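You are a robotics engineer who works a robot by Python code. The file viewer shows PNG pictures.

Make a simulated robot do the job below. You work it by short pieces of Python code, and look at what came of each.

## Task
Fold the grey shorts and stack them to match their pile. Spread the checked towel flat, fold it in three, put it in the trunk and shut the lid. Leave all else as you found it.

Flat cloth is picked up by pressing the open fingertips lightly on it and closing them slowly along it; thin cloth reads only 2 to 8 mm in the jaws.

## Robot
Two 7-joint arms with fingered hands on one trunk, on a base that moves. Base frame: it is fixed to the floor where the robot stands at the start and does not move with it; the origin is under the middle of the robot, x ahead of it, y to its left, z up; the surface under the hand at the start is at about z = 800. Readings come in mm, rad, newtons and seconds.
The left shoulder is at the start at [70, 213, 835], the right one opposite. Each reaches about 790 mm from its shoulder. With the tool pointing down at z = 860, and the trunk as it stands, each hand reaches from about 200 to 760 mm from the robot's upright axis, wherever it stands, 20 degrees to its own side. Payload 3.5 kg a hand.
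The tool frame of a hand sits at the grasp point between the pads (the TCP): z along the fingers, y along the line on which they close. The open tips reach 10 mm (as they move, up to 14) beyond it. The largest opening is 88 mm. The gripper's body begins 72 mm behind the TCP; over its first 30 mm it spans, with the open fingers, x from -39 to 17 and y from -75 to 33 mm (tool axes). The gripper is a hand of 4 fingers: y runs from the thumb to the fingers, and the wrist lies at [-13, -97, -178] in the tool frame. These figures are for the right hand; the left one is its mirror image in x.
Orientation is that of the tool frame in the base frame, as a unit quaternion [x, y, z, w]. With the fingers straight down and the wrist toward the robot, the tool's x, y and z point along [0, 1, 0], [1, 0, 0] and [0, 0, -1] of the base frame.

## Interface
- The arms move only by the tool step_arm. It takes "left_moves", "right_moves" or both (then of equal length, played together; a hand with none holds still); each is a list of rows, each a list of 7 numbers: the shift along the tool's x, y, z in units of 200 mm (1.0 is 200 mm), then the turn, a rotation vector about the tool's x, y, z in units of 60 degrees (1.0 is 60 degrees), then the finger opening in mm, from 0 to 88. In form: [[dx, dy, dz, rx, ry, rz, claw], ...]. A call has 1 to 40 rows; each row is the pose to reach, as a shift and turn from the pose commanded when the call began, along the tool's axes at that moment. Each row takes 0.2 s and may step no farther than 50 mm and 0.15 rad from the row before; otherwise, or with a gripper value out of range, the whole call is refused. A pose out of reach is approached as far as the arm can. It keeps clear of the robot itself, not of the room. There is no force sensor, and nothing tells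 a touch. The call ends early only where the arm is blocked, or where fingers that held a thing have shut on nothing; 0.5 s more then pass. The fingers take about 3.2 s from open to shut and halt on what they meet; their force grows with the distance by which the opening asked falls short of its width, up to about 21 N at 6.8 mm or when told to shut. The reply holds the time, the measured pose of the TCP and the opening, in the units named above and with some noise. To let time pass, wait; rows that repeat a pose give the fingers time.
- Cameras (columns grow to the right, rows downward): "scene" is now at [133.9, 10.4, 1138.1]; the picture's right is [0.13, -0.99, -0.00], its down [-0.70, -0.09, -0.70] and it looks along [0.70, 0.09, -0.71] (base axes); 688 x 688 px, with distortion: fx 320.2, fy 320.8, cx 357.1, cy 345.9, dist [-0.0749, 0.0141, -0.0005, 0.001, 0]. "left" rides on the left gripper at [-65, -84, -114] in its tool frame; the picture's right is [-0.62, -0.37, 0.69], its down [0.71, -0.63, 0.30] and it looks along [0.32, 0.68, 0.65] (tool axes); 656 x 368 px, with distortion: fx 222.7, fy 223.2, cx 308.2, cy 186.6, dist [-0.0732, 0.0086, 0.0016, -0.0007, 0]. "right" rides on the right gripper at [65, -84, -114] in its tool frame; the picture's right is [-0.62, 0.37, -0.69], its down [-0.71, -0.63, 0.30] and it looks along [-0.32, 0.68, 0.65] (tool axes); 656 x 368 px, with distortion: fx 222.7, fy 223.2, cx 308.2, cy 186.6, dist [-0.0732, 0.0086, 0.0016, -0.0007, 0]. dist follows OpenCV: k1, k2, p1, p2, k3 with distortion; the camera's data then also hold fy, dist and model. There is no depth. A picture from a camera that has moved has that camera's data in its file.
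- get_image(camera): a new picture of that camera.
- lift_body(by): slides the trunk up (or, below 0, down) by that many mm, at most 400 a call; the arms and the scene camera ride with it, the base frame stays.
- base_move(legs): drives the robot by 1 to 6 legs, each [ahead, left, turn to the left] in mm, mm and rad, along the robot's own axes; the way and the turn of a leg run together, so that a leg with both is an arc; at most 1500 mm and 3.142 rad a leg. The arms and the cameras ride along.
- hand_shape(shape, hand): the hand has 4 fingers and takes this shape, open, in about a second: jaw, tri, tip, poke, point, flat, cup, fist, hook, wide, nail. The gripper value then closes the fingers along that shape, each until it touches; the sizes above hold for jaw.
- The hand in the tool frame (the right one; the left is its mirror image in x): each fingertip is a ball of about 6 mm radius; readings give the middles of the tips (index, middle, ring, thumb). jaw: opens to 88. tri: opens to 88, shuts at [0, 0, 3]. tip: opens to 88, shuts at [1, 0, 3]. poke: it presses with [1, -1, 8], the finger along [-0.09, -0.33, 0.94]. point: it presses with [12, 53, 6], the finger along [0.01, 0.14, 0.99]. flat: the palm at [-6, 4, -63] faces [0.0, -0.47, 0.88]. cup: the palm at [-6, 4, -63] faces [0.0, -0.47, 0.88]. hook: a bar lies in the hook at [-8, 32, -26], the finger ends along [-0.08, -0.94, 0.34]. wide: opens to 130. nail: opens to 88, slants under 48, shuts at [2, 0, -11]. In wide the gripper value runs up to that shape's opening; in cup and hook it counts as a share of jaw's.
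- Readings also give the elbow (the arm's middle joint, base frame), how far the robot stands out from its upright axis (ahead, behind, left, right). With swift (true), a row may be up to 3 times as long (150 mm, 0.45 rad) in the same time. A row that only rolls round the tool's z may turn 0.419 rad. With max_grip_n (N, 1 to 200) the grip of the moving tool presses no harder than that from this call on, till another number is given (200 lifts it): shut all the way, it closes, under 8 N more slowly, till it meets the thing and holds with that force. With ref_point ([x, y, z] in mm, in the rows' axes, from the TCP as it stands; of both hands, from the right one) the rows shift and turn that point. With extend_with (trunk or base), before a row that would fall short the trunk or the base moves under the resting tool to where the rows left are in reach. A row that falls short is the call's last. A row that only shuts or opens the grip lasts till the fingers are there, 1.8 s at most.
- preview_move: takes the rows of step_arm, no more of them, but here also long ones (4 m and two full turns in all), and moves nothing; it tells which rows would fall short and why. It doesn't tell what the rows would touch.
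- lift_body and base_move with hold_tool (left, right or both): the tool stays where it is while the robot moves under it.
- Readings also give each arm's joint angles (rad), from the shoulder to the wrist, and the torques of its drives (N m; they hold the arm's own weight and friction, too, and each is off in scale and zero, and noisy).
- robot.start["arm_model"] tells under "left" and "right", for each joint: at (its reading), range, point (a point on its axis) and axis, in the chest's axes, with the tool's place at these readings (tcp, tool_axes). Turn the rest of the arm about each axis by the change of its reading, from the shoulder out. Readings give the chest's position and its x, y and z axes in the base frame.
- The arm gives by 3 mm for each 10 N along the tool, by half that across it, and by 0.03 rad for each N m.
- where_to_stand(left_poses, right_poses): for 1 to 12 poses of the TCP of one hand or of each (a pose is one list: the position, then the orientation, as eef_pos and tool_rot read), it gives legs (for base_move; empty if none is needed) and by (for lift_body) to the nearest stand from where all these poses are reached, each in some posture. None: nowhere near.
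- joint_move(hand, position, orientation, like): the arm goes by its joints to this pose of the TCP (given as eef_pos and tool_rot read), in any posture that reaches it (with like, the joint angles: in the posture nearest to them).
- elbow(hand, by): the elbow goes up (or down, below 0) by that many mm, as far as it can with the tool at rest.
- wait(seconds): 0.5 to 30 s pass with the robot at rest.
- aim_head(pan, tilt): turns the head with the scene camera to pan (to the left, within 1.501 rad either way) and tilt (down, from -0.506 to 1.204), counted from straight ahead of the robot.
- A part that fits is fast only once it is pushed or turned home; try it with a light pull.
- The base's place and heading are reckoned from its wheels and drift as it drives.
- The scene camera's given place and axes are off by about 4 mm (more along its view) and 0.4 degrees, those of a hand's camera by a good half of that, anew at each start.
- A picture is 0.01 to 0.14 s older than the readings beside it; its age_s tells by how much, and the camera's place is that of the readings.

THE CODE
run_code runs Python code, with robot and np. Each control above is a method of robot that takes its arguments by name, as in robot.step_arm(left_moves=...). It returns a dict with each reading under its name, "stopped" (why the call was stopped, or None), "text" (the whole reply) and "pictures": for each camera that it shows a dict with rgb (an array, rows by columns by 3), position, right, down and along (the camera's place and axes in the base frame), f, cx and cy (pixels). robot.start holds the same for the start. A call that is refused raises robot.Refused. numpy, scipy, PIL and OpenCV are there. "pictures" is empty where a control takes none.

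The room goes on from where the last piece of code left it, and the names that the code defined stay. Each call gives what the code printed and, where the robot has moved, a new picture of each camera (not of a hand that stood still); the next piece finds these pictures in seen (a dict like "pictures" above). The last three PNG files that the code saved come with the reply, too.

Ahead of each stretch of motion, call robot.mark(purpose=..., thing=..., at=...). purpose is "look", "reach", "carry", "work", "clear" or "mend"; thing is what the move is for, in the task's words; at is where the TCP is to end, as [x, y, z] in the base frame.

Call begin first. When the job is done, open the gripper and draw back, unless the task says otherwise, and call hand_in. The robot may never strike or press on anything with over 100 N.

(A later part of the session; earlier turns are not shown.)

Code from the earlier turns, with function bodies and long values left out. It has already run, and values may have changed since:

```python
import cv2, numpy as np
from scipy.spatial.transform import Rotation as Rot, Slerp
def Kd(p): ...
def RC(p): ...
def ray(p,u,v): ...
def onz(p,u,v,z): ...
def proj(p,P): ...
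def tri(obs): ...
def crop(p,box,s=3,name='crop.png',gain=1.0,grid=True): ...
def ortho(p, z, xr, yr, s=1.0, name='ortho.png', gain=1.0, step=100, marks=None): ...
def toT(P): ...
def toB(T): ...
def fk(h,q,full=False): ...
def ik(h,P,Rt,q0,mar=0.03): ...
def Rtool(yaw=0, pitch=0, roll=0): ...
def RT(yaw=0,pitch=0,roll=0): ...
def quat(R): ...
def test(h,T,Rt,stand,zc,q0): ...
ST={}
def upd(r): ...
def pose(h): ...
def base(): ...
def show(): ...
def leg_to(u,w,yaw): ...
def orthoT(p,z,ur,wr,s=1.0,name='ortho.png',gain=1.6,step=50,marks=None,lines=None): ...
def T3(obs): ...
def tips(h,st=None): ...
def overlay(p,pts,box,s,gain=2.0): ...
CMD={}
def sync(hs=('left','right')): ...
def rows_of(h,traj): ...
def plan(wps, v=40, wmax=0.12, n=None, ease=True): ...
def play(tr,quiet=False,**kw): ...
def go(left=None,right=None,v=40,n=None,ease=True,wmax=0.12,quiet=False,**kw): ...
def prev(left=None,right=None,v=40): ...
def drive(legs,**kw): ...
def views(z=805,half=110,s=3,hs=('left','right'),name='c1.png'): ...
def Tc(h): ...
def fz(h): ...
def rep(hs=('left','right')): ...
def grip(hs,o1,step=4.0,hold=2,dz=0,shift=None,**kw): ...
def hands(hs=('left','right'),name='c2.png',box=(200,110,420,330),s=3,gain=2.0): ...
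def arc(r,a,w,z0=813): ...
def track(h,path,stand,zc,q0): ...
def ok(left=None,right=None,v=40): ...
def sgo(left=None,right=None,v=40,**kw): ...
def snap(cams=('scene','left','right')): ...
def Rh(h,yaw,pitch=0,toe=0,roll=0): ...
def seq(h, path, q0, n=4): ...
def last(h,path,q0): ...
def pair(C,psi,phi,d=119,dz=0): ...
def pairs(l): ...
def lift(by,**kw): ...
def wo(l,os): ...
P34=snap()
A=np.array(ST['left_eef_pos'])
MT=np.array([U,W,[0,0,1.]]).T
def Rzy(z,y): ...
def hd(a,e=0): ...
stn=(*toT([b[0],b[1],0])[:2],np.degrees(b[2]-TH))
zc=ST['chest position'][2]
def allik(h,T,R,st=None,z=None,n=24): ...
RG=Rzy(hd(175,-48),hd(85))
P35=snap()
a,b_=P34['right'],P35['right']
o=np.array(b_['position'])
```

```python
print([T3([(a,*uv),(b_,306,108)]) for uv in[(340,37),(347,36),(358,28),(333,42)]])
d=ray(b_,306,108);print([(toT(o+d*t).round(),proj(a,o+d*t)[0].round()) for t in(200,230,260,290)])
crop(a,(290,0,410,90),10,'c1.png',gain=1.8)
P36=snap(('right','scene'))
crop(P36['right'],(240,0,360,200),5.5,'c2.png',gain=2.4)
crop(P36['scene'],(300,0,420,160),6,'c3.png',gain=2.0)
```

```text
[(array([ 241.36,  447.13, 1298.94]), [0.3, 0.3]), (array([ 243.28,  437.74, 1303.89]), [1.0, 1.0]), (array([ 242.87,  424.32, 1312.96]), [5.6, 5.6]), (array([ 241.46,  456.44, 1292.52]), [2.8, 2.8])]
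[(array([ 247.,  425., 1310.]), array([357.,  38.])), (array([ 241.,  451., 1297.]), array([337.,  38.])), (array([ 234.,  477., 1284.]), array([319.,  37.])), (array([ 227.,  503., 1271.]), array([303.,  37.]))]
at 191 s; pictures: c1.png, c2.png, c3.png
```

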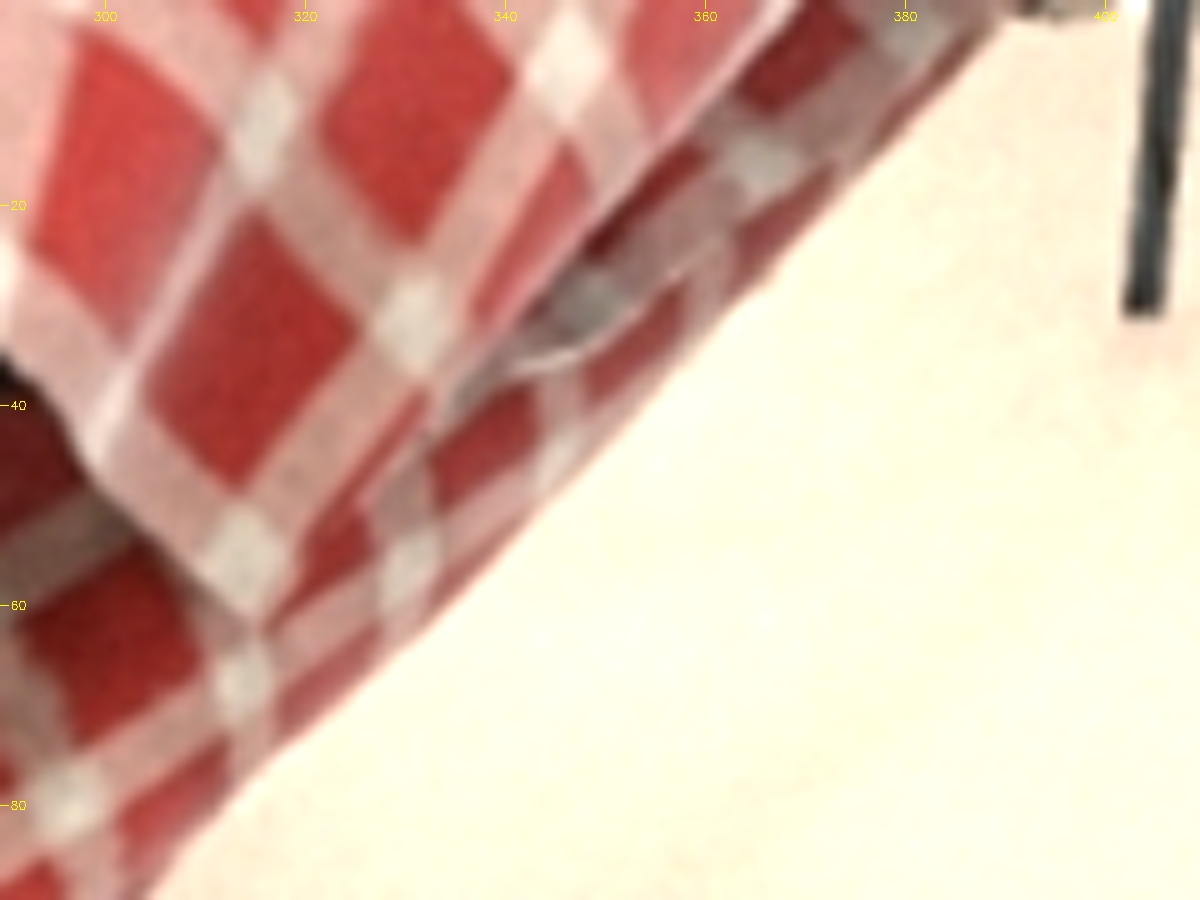

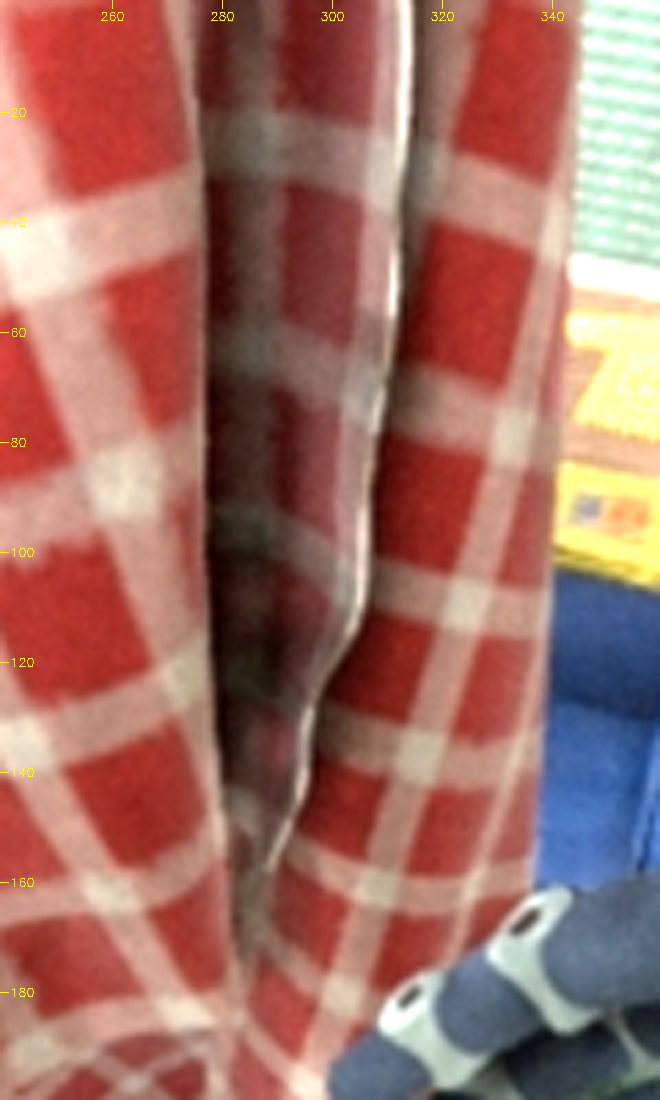

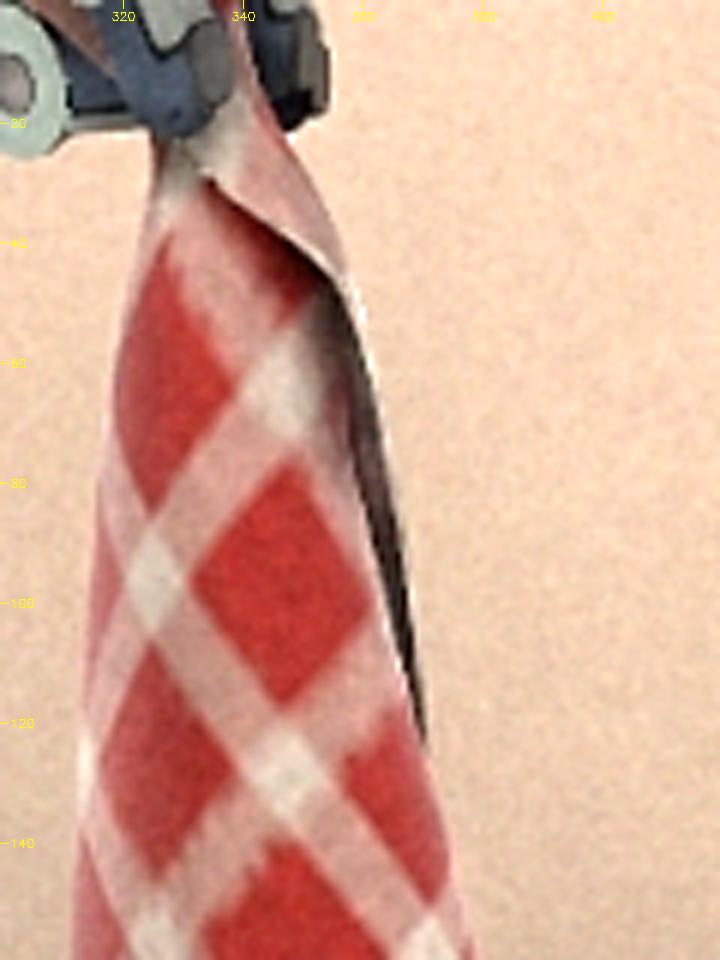

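```python
RG=Rzy(hd(165,-45),hd(75))
r=sgo(None,[([288,385,1305],RG,38),([282,424,1318],RG,32)],v=20)
P37=snap()
crop(P37['right'],(170,0,430,368),3,'c1.png',gain=2.2)
print([toT(t).round() for t in tips('right')])
```

```text
right T [ 281.35  425.1  1317.9 ] err [-0.65  1.1  -0.1 ] rot 0.006 open 33.9 elb z 1383.0
[array([ 282.,  448., 1319.]), array([ 291.,  446., 1309.]), array([ 303.,  443., 1302.]), array([ 274.,  403., 1316.])]
at 194 s; pictures: scene, right, c1.png
```

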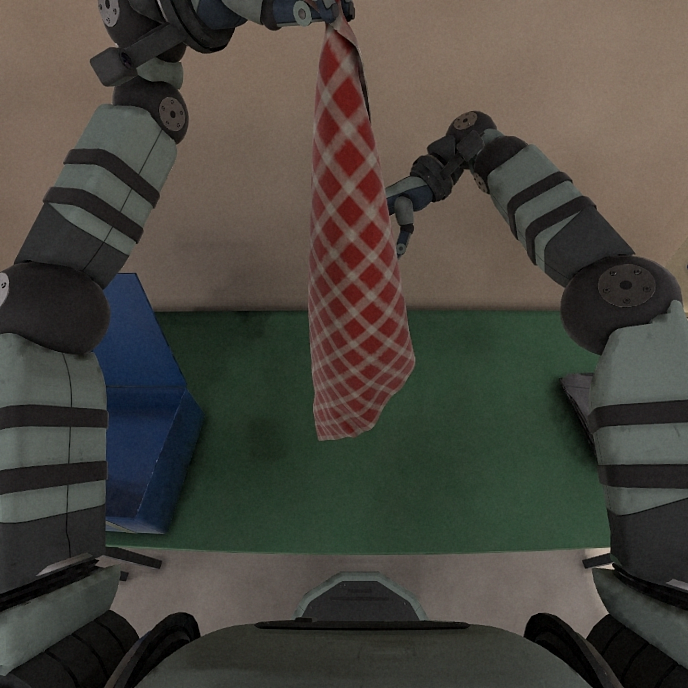

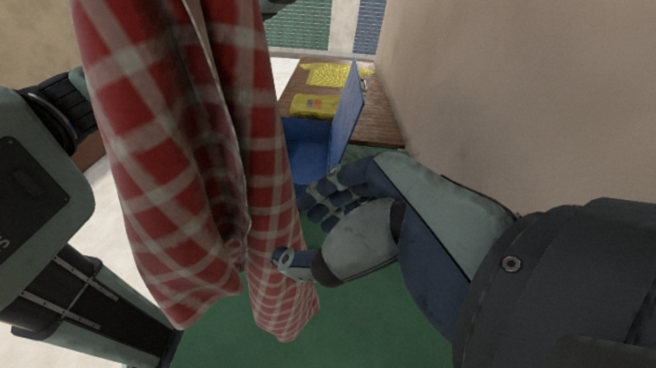

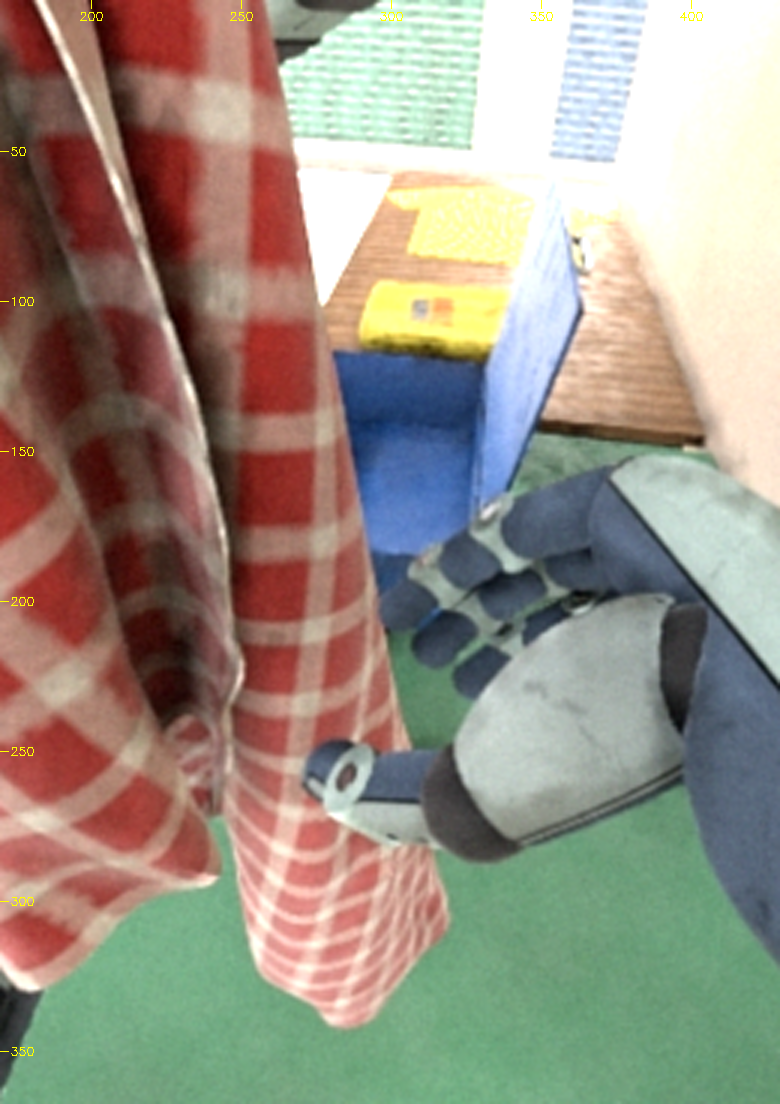

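```python
c_=P37['right'];b_=P36['right']
crop(c_,(190,150,320,310),6.5,'c1.png',gain=2.2)
E1=np.array([(313,0),(312,30),(310,60),(307,85),(305,110),(297,127),(294,146),(288,160),(285,172),(282,183)],float)
E1d=np.stack([np.interp(np.arange(0,184),E1[:,1],E1[:,0]),np.arange(0,184)],1)
for uv in[(205,52),(220,92),(232,125),(241,160),(246,190),(250,224),(246,240),(245,256),(243,271)]:
    res=[(tri([(c_,*uv),(b_,*e)]),e) for e in E1d[::2]];(X,er),e=min(res,key=lambda x:x[0][1][0]);print(uv,e.round(),toT(X).round(),er,round(np.linalg.norm(X-A)))
print('roll crosses',T3([(c_,277,179),(b_,324,109)]),T3([(c_,279,142),(b_,333,78)]),T3([(c_,274,211),(b_,316,137)]))
print('fold',T3([(c_,243,290),(b_,281,185)]))
```

```text
(205, 52) [313.   0.] [ 217.  492. 1393.] [15.5, 15.5] 174
(220, 92) [313.   0.] [ 227.  473. 1384.] [4.8, 4.8] 183
(232, 125) [313.  10.] [ 238.  449. 1377.] [0.0, 0.0] 193
(241, 160) [311.  48.] [ 240.  450. 1350.] [0.0, 0.0] 219
(246, 190) [308.  80.] [ 241.  446. 1325.] [0.1, 0.1] 244
(250, 224) [295. 138.] [ 226.  472. 1245.] [0.1, 0.1] 321
(246, 240) [296. 134.] [ 238.  434. 1276.] [0.1, 0.1] 294
(245, 256) [294. 144.] [ 241.  421. 1273.] [0.0, 0.0] 299
(243, 271) [286. 168.] [ 233.  423. 1239.] [0.0, 0.0] 331
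roll crosses (array([ 244.48,  527.87, 1263.74]), [0.9, 0.9]) (array([ 243.25,  557.33, 1296.06]), [2.5, 2.5]) (array([ 244.61,  502.6 , 1234.56]), [0.4, 0.4])
fold (array([ 233.27,  410.28, 1224.09]), [1.1, 1.1])
at 194 s; pictures: c1.png
```

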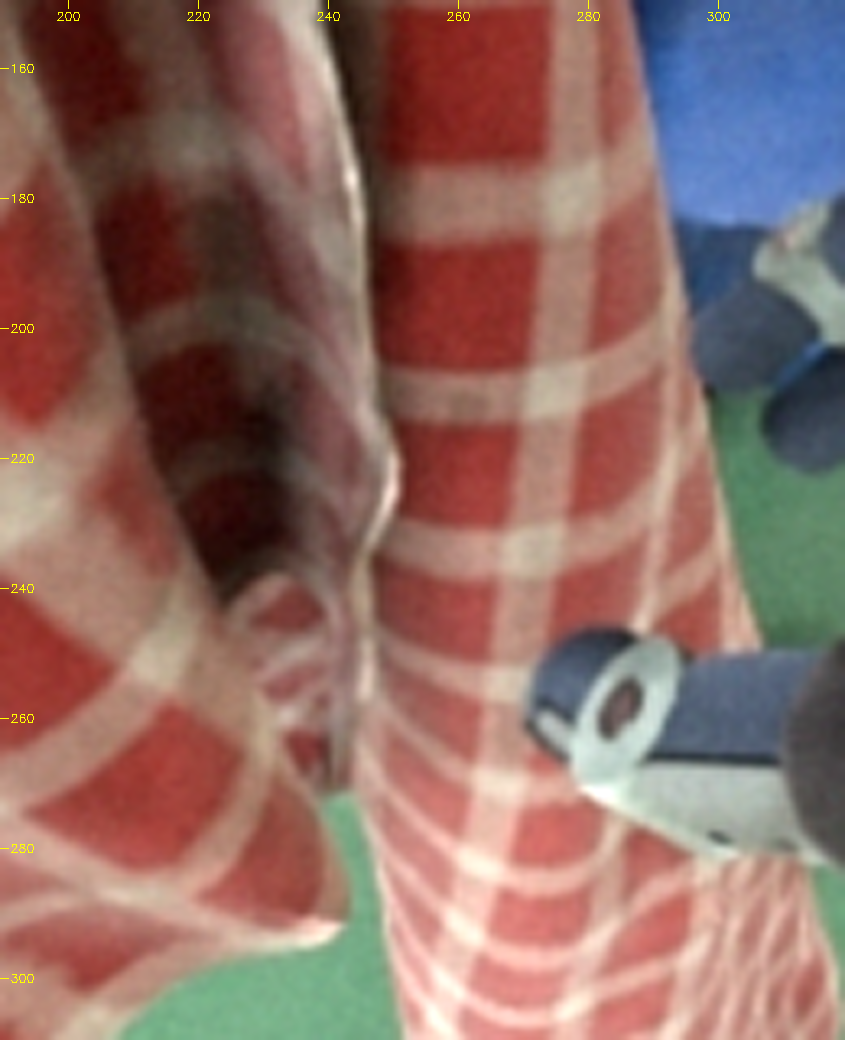

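```python
RG=Rzy(hd(138,-35),hd(48))
r=sgo(None,[([266,414,1308],RG,28),([246,431,1298],RG,26)],v=12,wmax=0.1)
P38=snap()
crop(P38['right'],(200,100,400,340),4.5,'c1.png',gain=2.2)
print([toT(t).round() for t in tips('right')])
print(proj(P38['right'],[toB(x) for x in[(241,446,1325),(242,440,1300),(239,430,1275),(240,425,1262)]]),proj(P38['right'],ST['right_eef_pos']))
```

```text
right T [ 245.39  431.27 1298.2 ] err [-0.61  0.27  0.2 ] rot 0.004 open 26.6 elb z 1399.0
[array([ 253.,  448., 1301.]), array([ 260.,  444., 1289.]), array([ 268.,  437., 1280.]), array([ 231.,  417., 1297.])]
[[275.89 186.66]
 [286.38 218.18]
 [291.97 251.15]
 [297.73 265.45]] [[295.01 227.03]]
at 197 s; pictures: scene, right, c1.png
```

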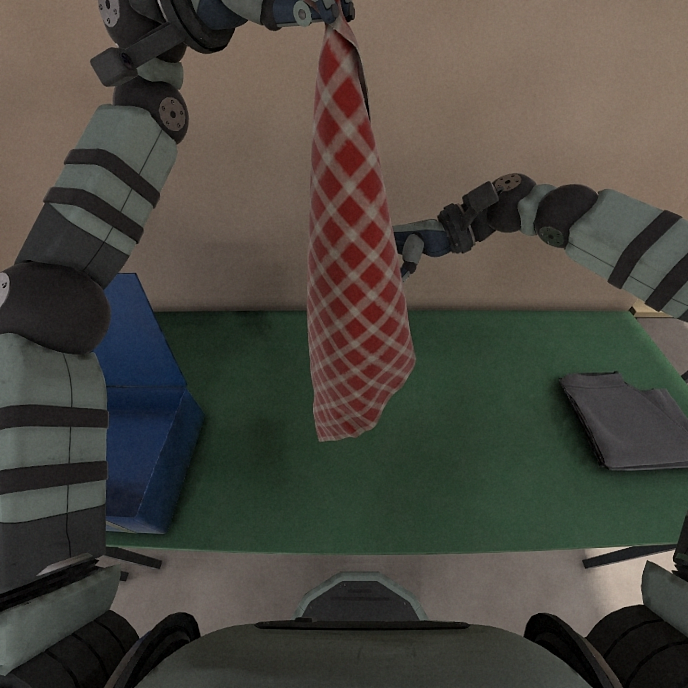

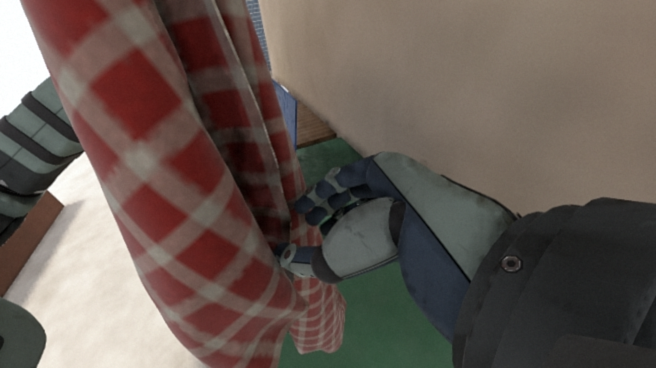

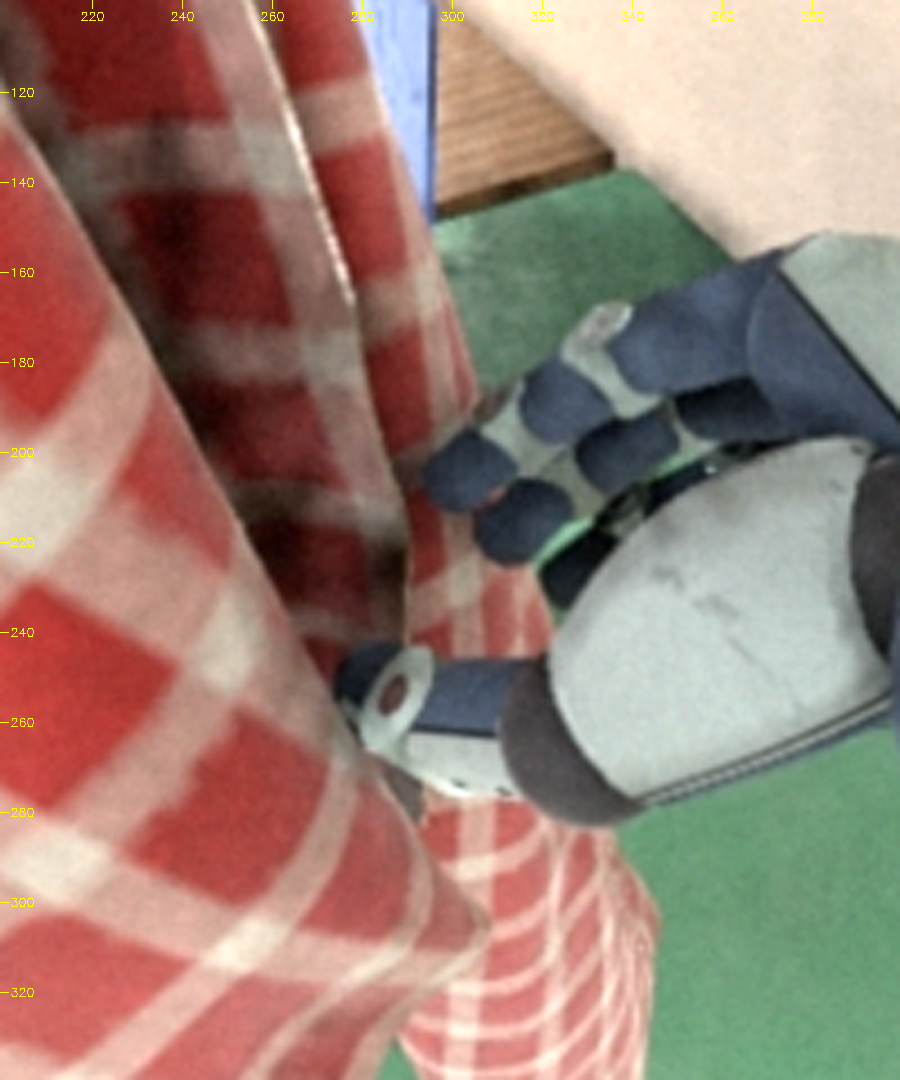

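```python
r=sgo(None,[([231,445,1286],RG,24),([226,440,1264],RG,20)],v=10)
P39=snap()
crop(P39['right'],(200,120,400,340),4.5,'c1.png',gain=2.6)
print(proj(P39['right'],[toB(x) for x in[(241,446,1325),(242,440,1300),(239,430,1275),(233,423,1239)]]),proj(P39['right'],ST['right_eef_pos']))
```

```text
right T [ 225.39  440.06 1264.  ] err [-0.61  0.06  0.  ] rot 0.002 open 13.7 elb z 1394.0
[[301.61 138.08]
 [311.75 179.52]
 [316.83 220.67]
 [316.83 263.73]] [[294.31 227.77]]
at 200 s; pictures: scene, right, c1.png
```

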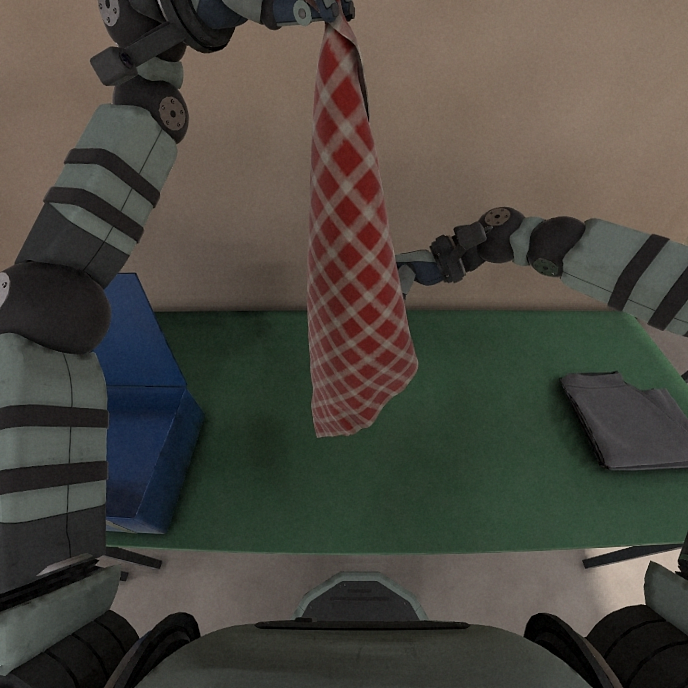

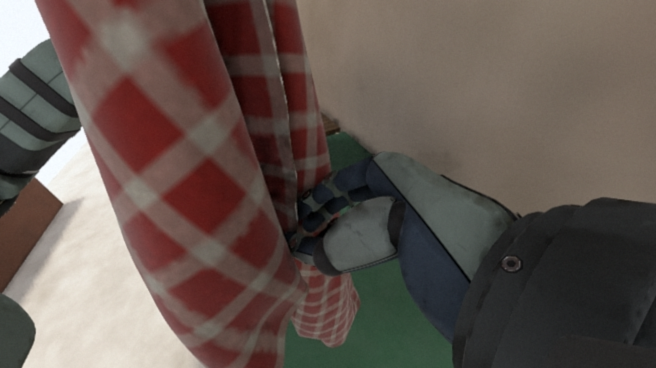

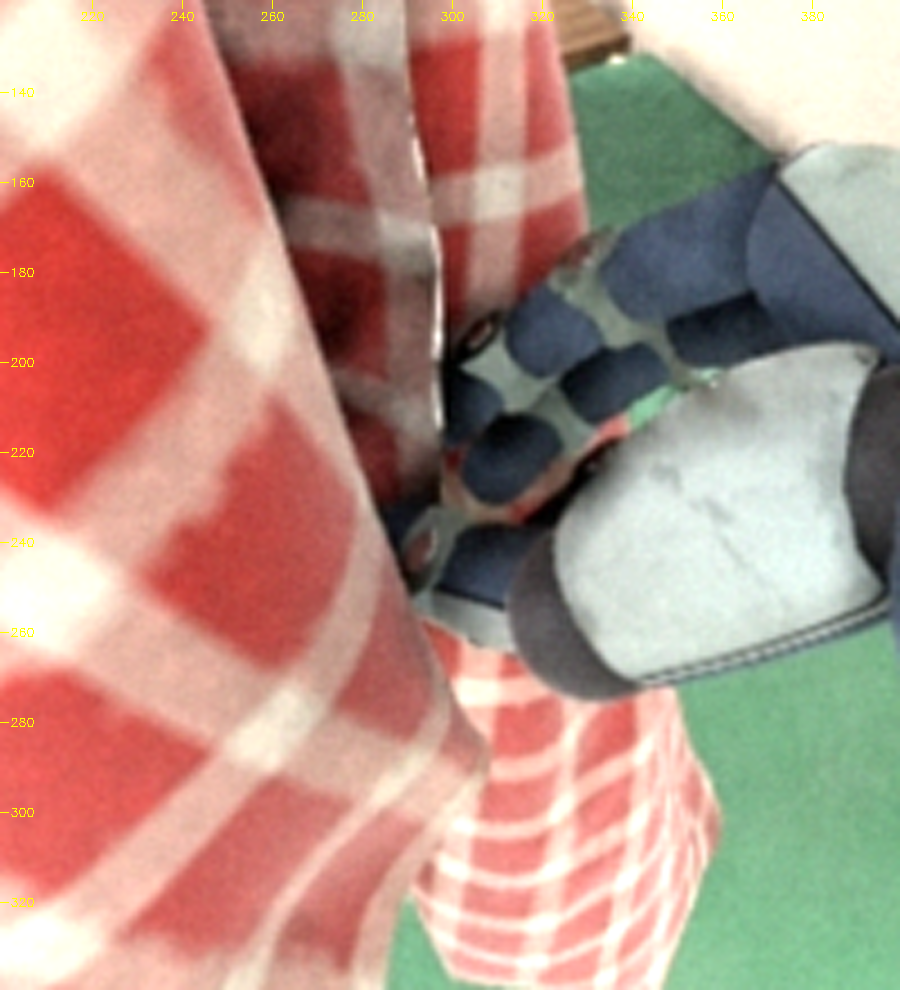

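```python
P40=snap(('scene','left','right'))
show()
crop(P40['right'],(150,100,450,368),3,'a.png')
crop(P40['scene'],(0,0,688,688),1.5,'b.png')
```

```text
t 200.1 base T [-243.68  450.56] yaw 0.1 chest z 1270.0
  left [ 204.57  470.88 1565.5 ] open 0.3 elbow [  91.35  727.98 1387.1 ] q [ 1.96  0.32  1.83  0.77 -0.66 -1.41 -0.39]
  right [ 225.39  440.06 1264.  ] open 13.7 elbow [  45.4    77.14 1394.  ] q [ 2.15  0.65  1.04  1.61  0.05 -0.87 -0.27]
at 203 s; pictures: a.png, b.png
```

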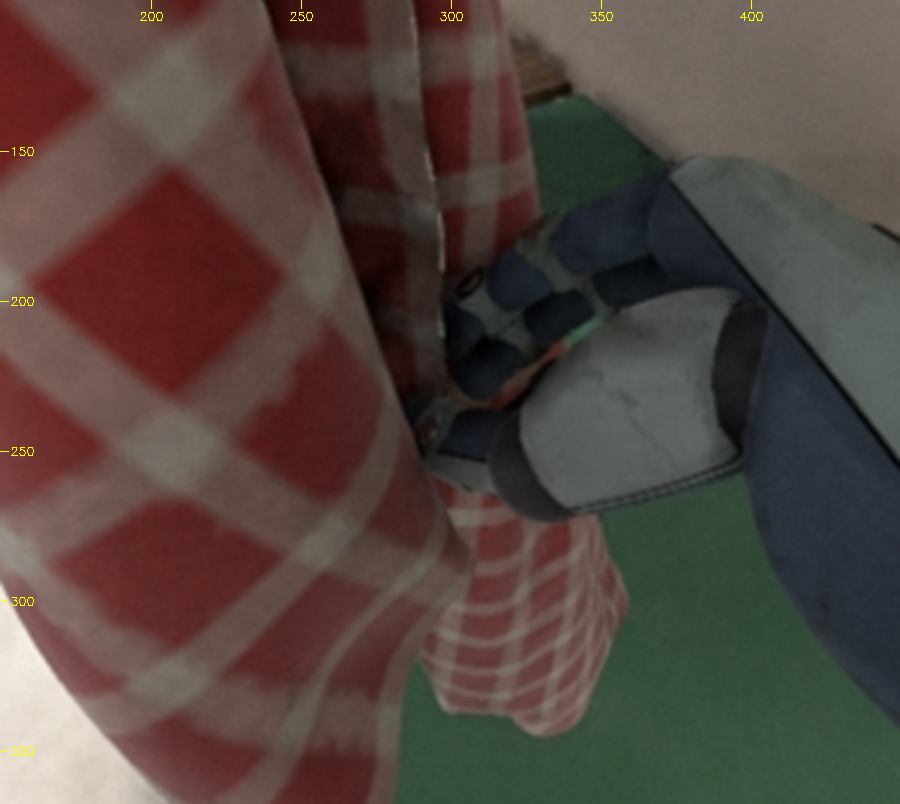

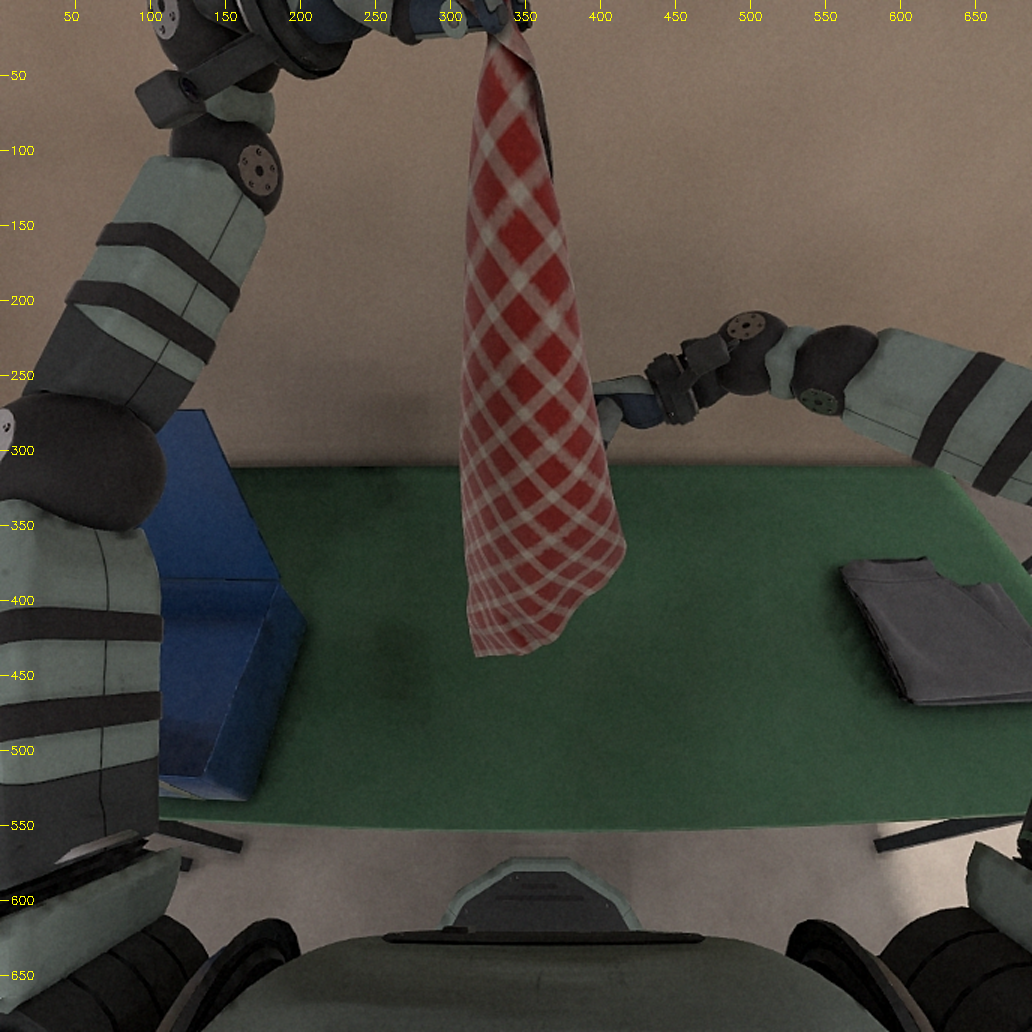

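```python
Tn=np.array([225,440,1264.])+hd(138)*16+np.array([0,0,-2])
robot.mark(purpose='reach',thing='checked towel',at=toB(Tn).tolist())
sgo(right=[(Tn,RG,26)],v=6)
P41=snap(('scene','left','right'))
show()
crop(P41['right'],(150,100,450,368),3,'a.png',gain=1.5)
```

```text
right T [ 211.81  450.84 1261.2 ] err [-1.3   0.13 -0.8 ] rot 0.002 open 25.8 elb z 1395.9
t 204.2 base T [-243.68  450.56] yaw 0.1 chest z 1270.0
  left [ 204.59  471.1  1565.5 ] open 0.3 elbow [  91.35  727.98 1387.1 ] q [ 1.96  0.32  1.83  0.77 -0.66 -1.41 -0.39]
  right [ 211.81  450.84 1261.2 ] open 25.8 elbow [  42.88   75.07 1395.9 ] q [ 2.16  0.66  1.04  1.67  0.06 -0.82 -0.26]
at 204 s; pictures: scene, right, a.png
```

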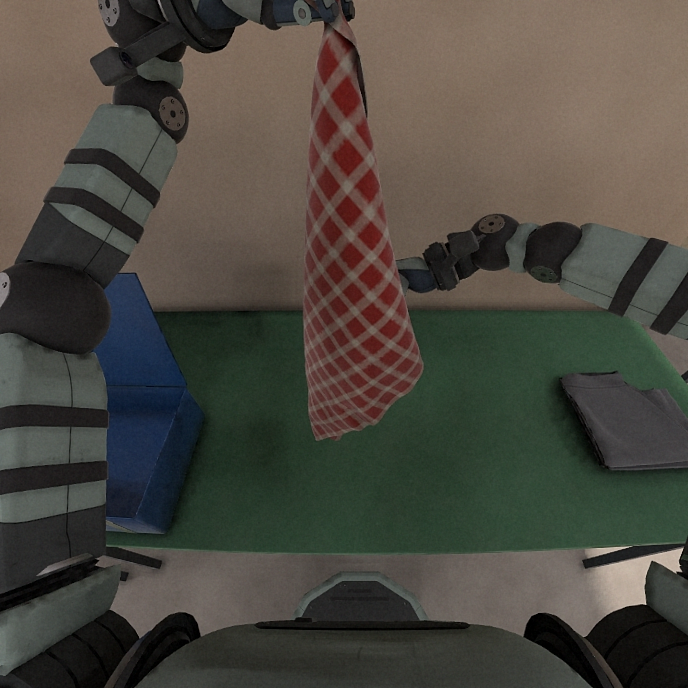

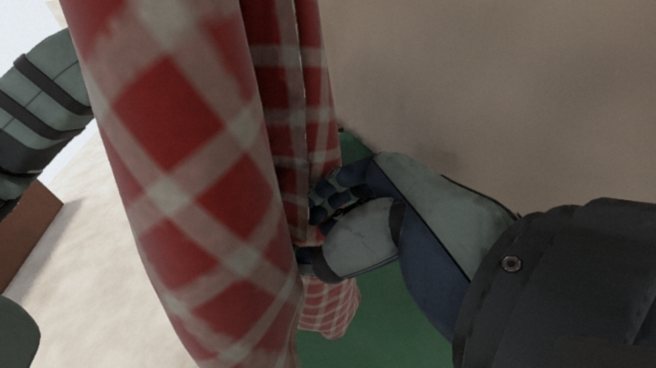

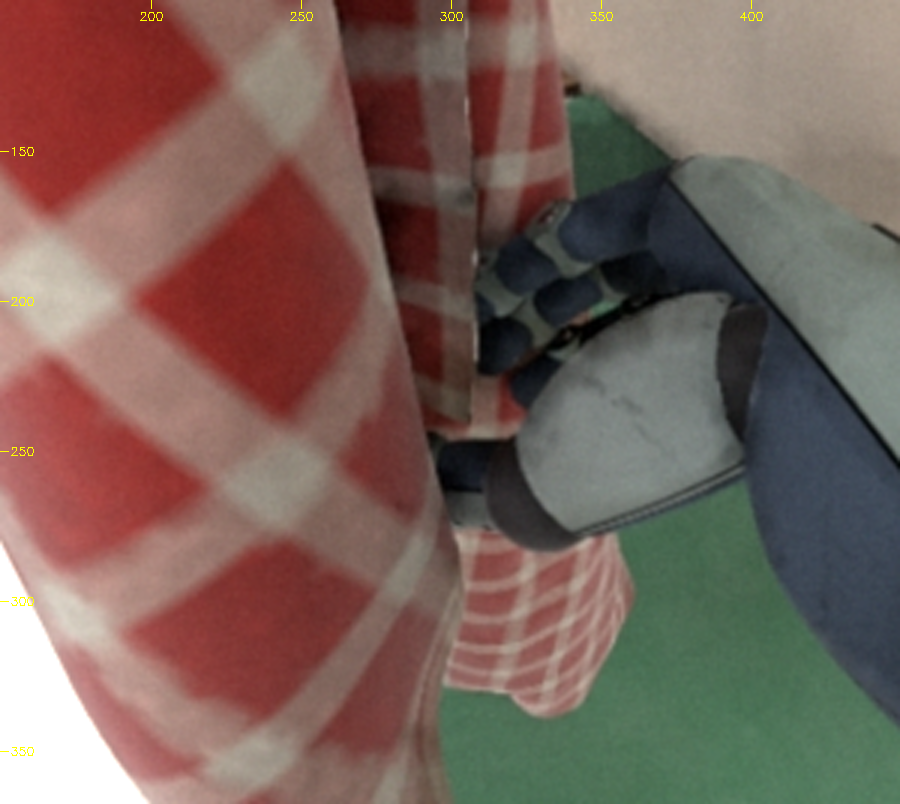

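```python
p=P41['right'];Pt,Rt=pose('right')
def intool(p,px,py,y):
    d=ray(p,px,py); d=np.array(d[-1] if isinstance(d,tuple) else d).ravel()
    c=Rt.T@(np.array(p['position'])-Pt);dd=Rt.T@d
    return c+dd*(y-c[1])/dd[1]
for y in(-10,0,6,12):
    print(y,'corner',intool(p,306,240,y).round(1),'edge up',intool(p,307,200,y).round(1),intool(p,306,160,y).round(1),'bottom',intool(p,290,237,y).round(1))
print(np.array(ST['right_fingertips']))
ft=np.array(ST['right_fingertips'])
print(proj(p,ft if ft[0,2]>500 else tips('right')))
print((ft-Pt)@Rt)
crop(p,(260,170,350,280),8,'a.png',gain=1.8)
```

```text
-10 corner [ -3.9 -10.  -13.4] edge up [ 22.4 -10.  -38.1] [ 41.2 -10.  -54.4] bottom [  1.5 -10.   -3.3]
0 corner [-13.2   0.    0.4] edge up [ 16.8   0.  -27.6] [ 38.1   0.  -46.1] bottom [-7.1  0.  11.9]
6 corner [-18.7   6.    8.7] edge up [ 13.4   6.  -21.3] [ 36.3   6.  -41.2] bottom [-12.2   6.   21.1]
12 corner [-24.3  12.   17. ] edge up [ 10.  12. -15.] [ 34.4  12.  -36.2] bottom [-17.3  12.   30.2]
[[  4.8  19.6   2.7]
 [ -9.   18.8   2.1]
 [-22.4  19.2   0.2]
 [ -1.7 -19.6   1.9]]
[[298.76 204.35]
 [310.33 217.35]
 [322.82 227.96]
 [281.67 253.2 ]]
[[-936.91 -725.57  853.75]
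 [-934.25 -738.27  858.55]
 [-932.14 -750.08  864.83]
 [-956.01 -748.93  827.87]]
at 204 s; pictures: a.png
```

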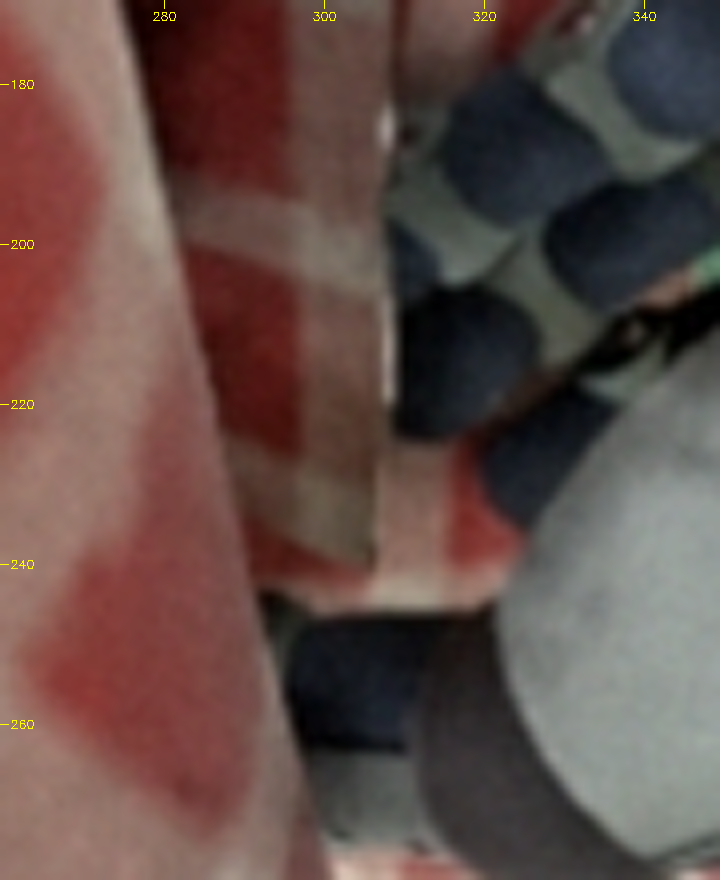

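```python
Tn=toT(CMD['right'][0])+hd(138)*12+np.array([0,0,-1])
robot.mark(purpose='reach',thing='checked towel',at=toB(Tn).tolist())
sgo(right=[(Tn,RG,22)],v=6)
grip(('right',),0,step=4,hold=3)
P42=snap(('scene','left','right'))
show()
print(np.array(ST['right_fingertips']))
crop(P42['right'],(230,140,380,300),6,'a.png',gain=1.8)
```

```text
right T [ 203.31  458.24 1261.3 ] err [-0.88 -0.5   0.3 ] rot 0.002 open 19.0 elb z 1398.0
right T [ 203.27  458.87 1260.6 ] err [-0.92  0.14 -0.4 ] rot 0.002 open 5.9 elb z 1398.0
t 207.7 base T [-243.68  450.56] yaw 0.1 chest z 1270.0
  left [ 204.59  471.1  1565.5 ] open 0.3 elbow [  91.35  727.98 1387.1 ] q [ 1.96  0.32  1.83  0.77 -0.66 -1.41 -0.39]
  right [ 203.27  458.87 1260.6 ] open 5.9 elbow [  42.48   76.09 1398.  ] q [ 2.17  0.66  1.05  1.71  0.06 -0.78 -0.25]
[[  5.5   8.8   2.3]
 [ -9.3   7.3   2.1]
 [-23.3   5.   -0.3]
 [  1.    3.2  -1.7]]
at 208 s; pictures: scene, right, a.png
```

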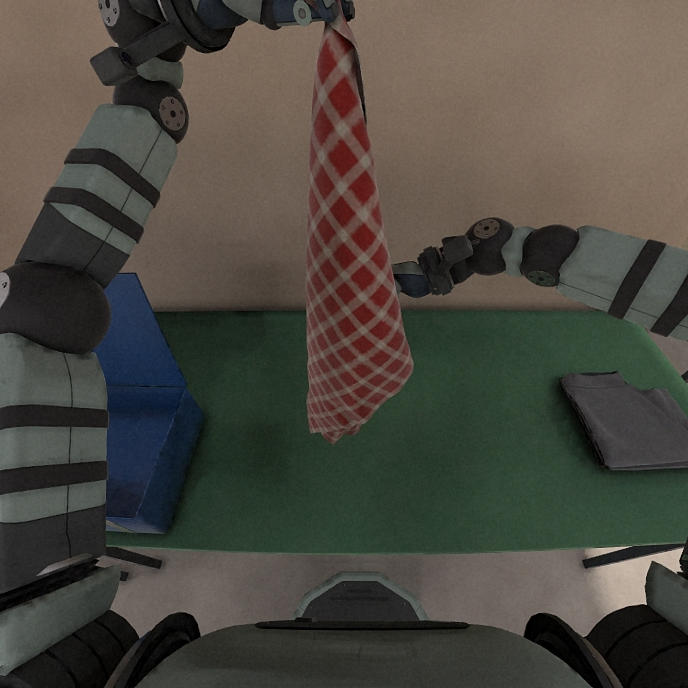

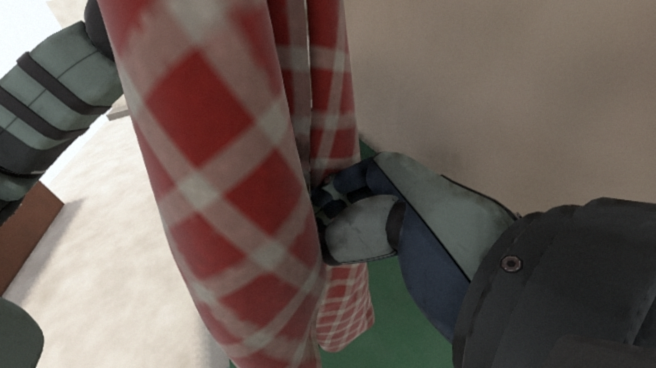

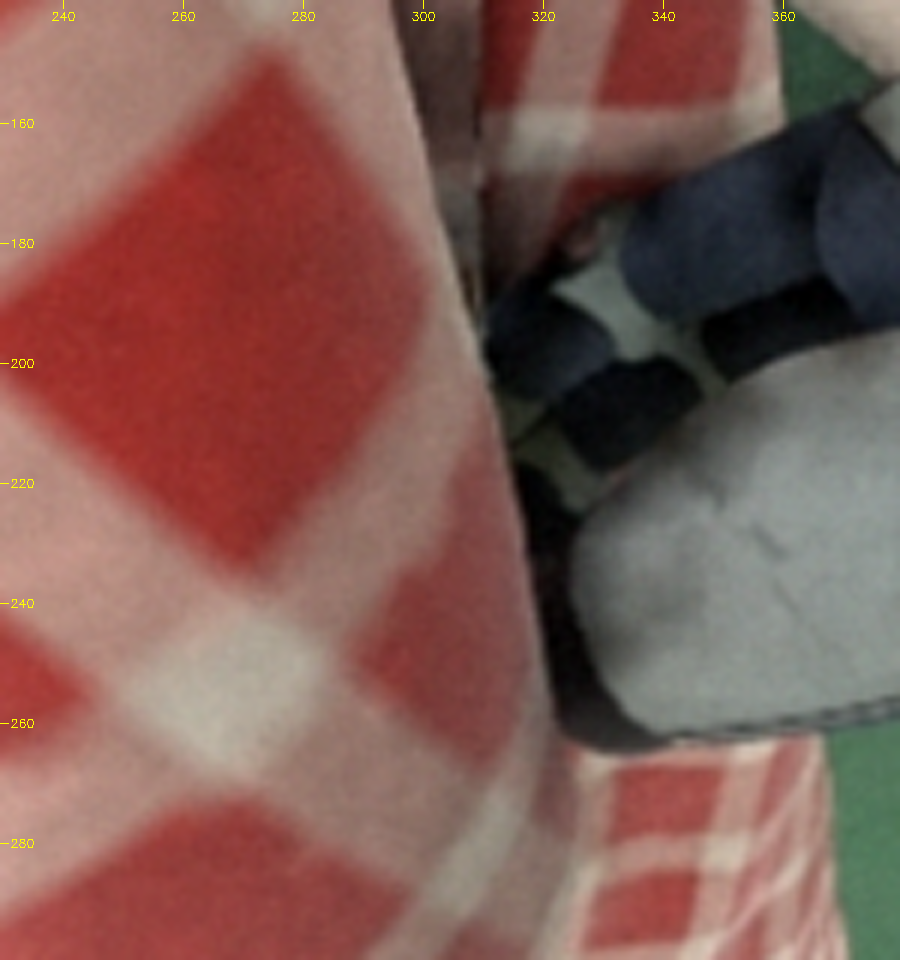

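```python
crop(P42['left'],(150,80,500,368),3,'a.png',gain=1.6)
crop(P42['scene'],(260,0,400,140),7,'b.png',gain=1.8)
Pl,Rl=pose('left');print(MT.T@Rl);print(np.array(ST['left_fingertips']))
Pt,Rt=pose('right');print(MT.T@Rt)
```

```text
[[ 0.9  -0.2  -0.37]
 [-0.43 -0.43 -0.8 ]
 [ 0.    0.88 -0.47]]
[[-6.9  4.2  1.7]
 [ 9.9  8.   3.4]
 [22.9  1.8  1.2]
 [-0.1  3.7 -0.7]]
[[-0.43  0.67 -0.61]
 [ 0.38  0.74  0.55]
 [ 0.82  0.   -0.57]]
at 208 s; pictures: a.png, b.png
```

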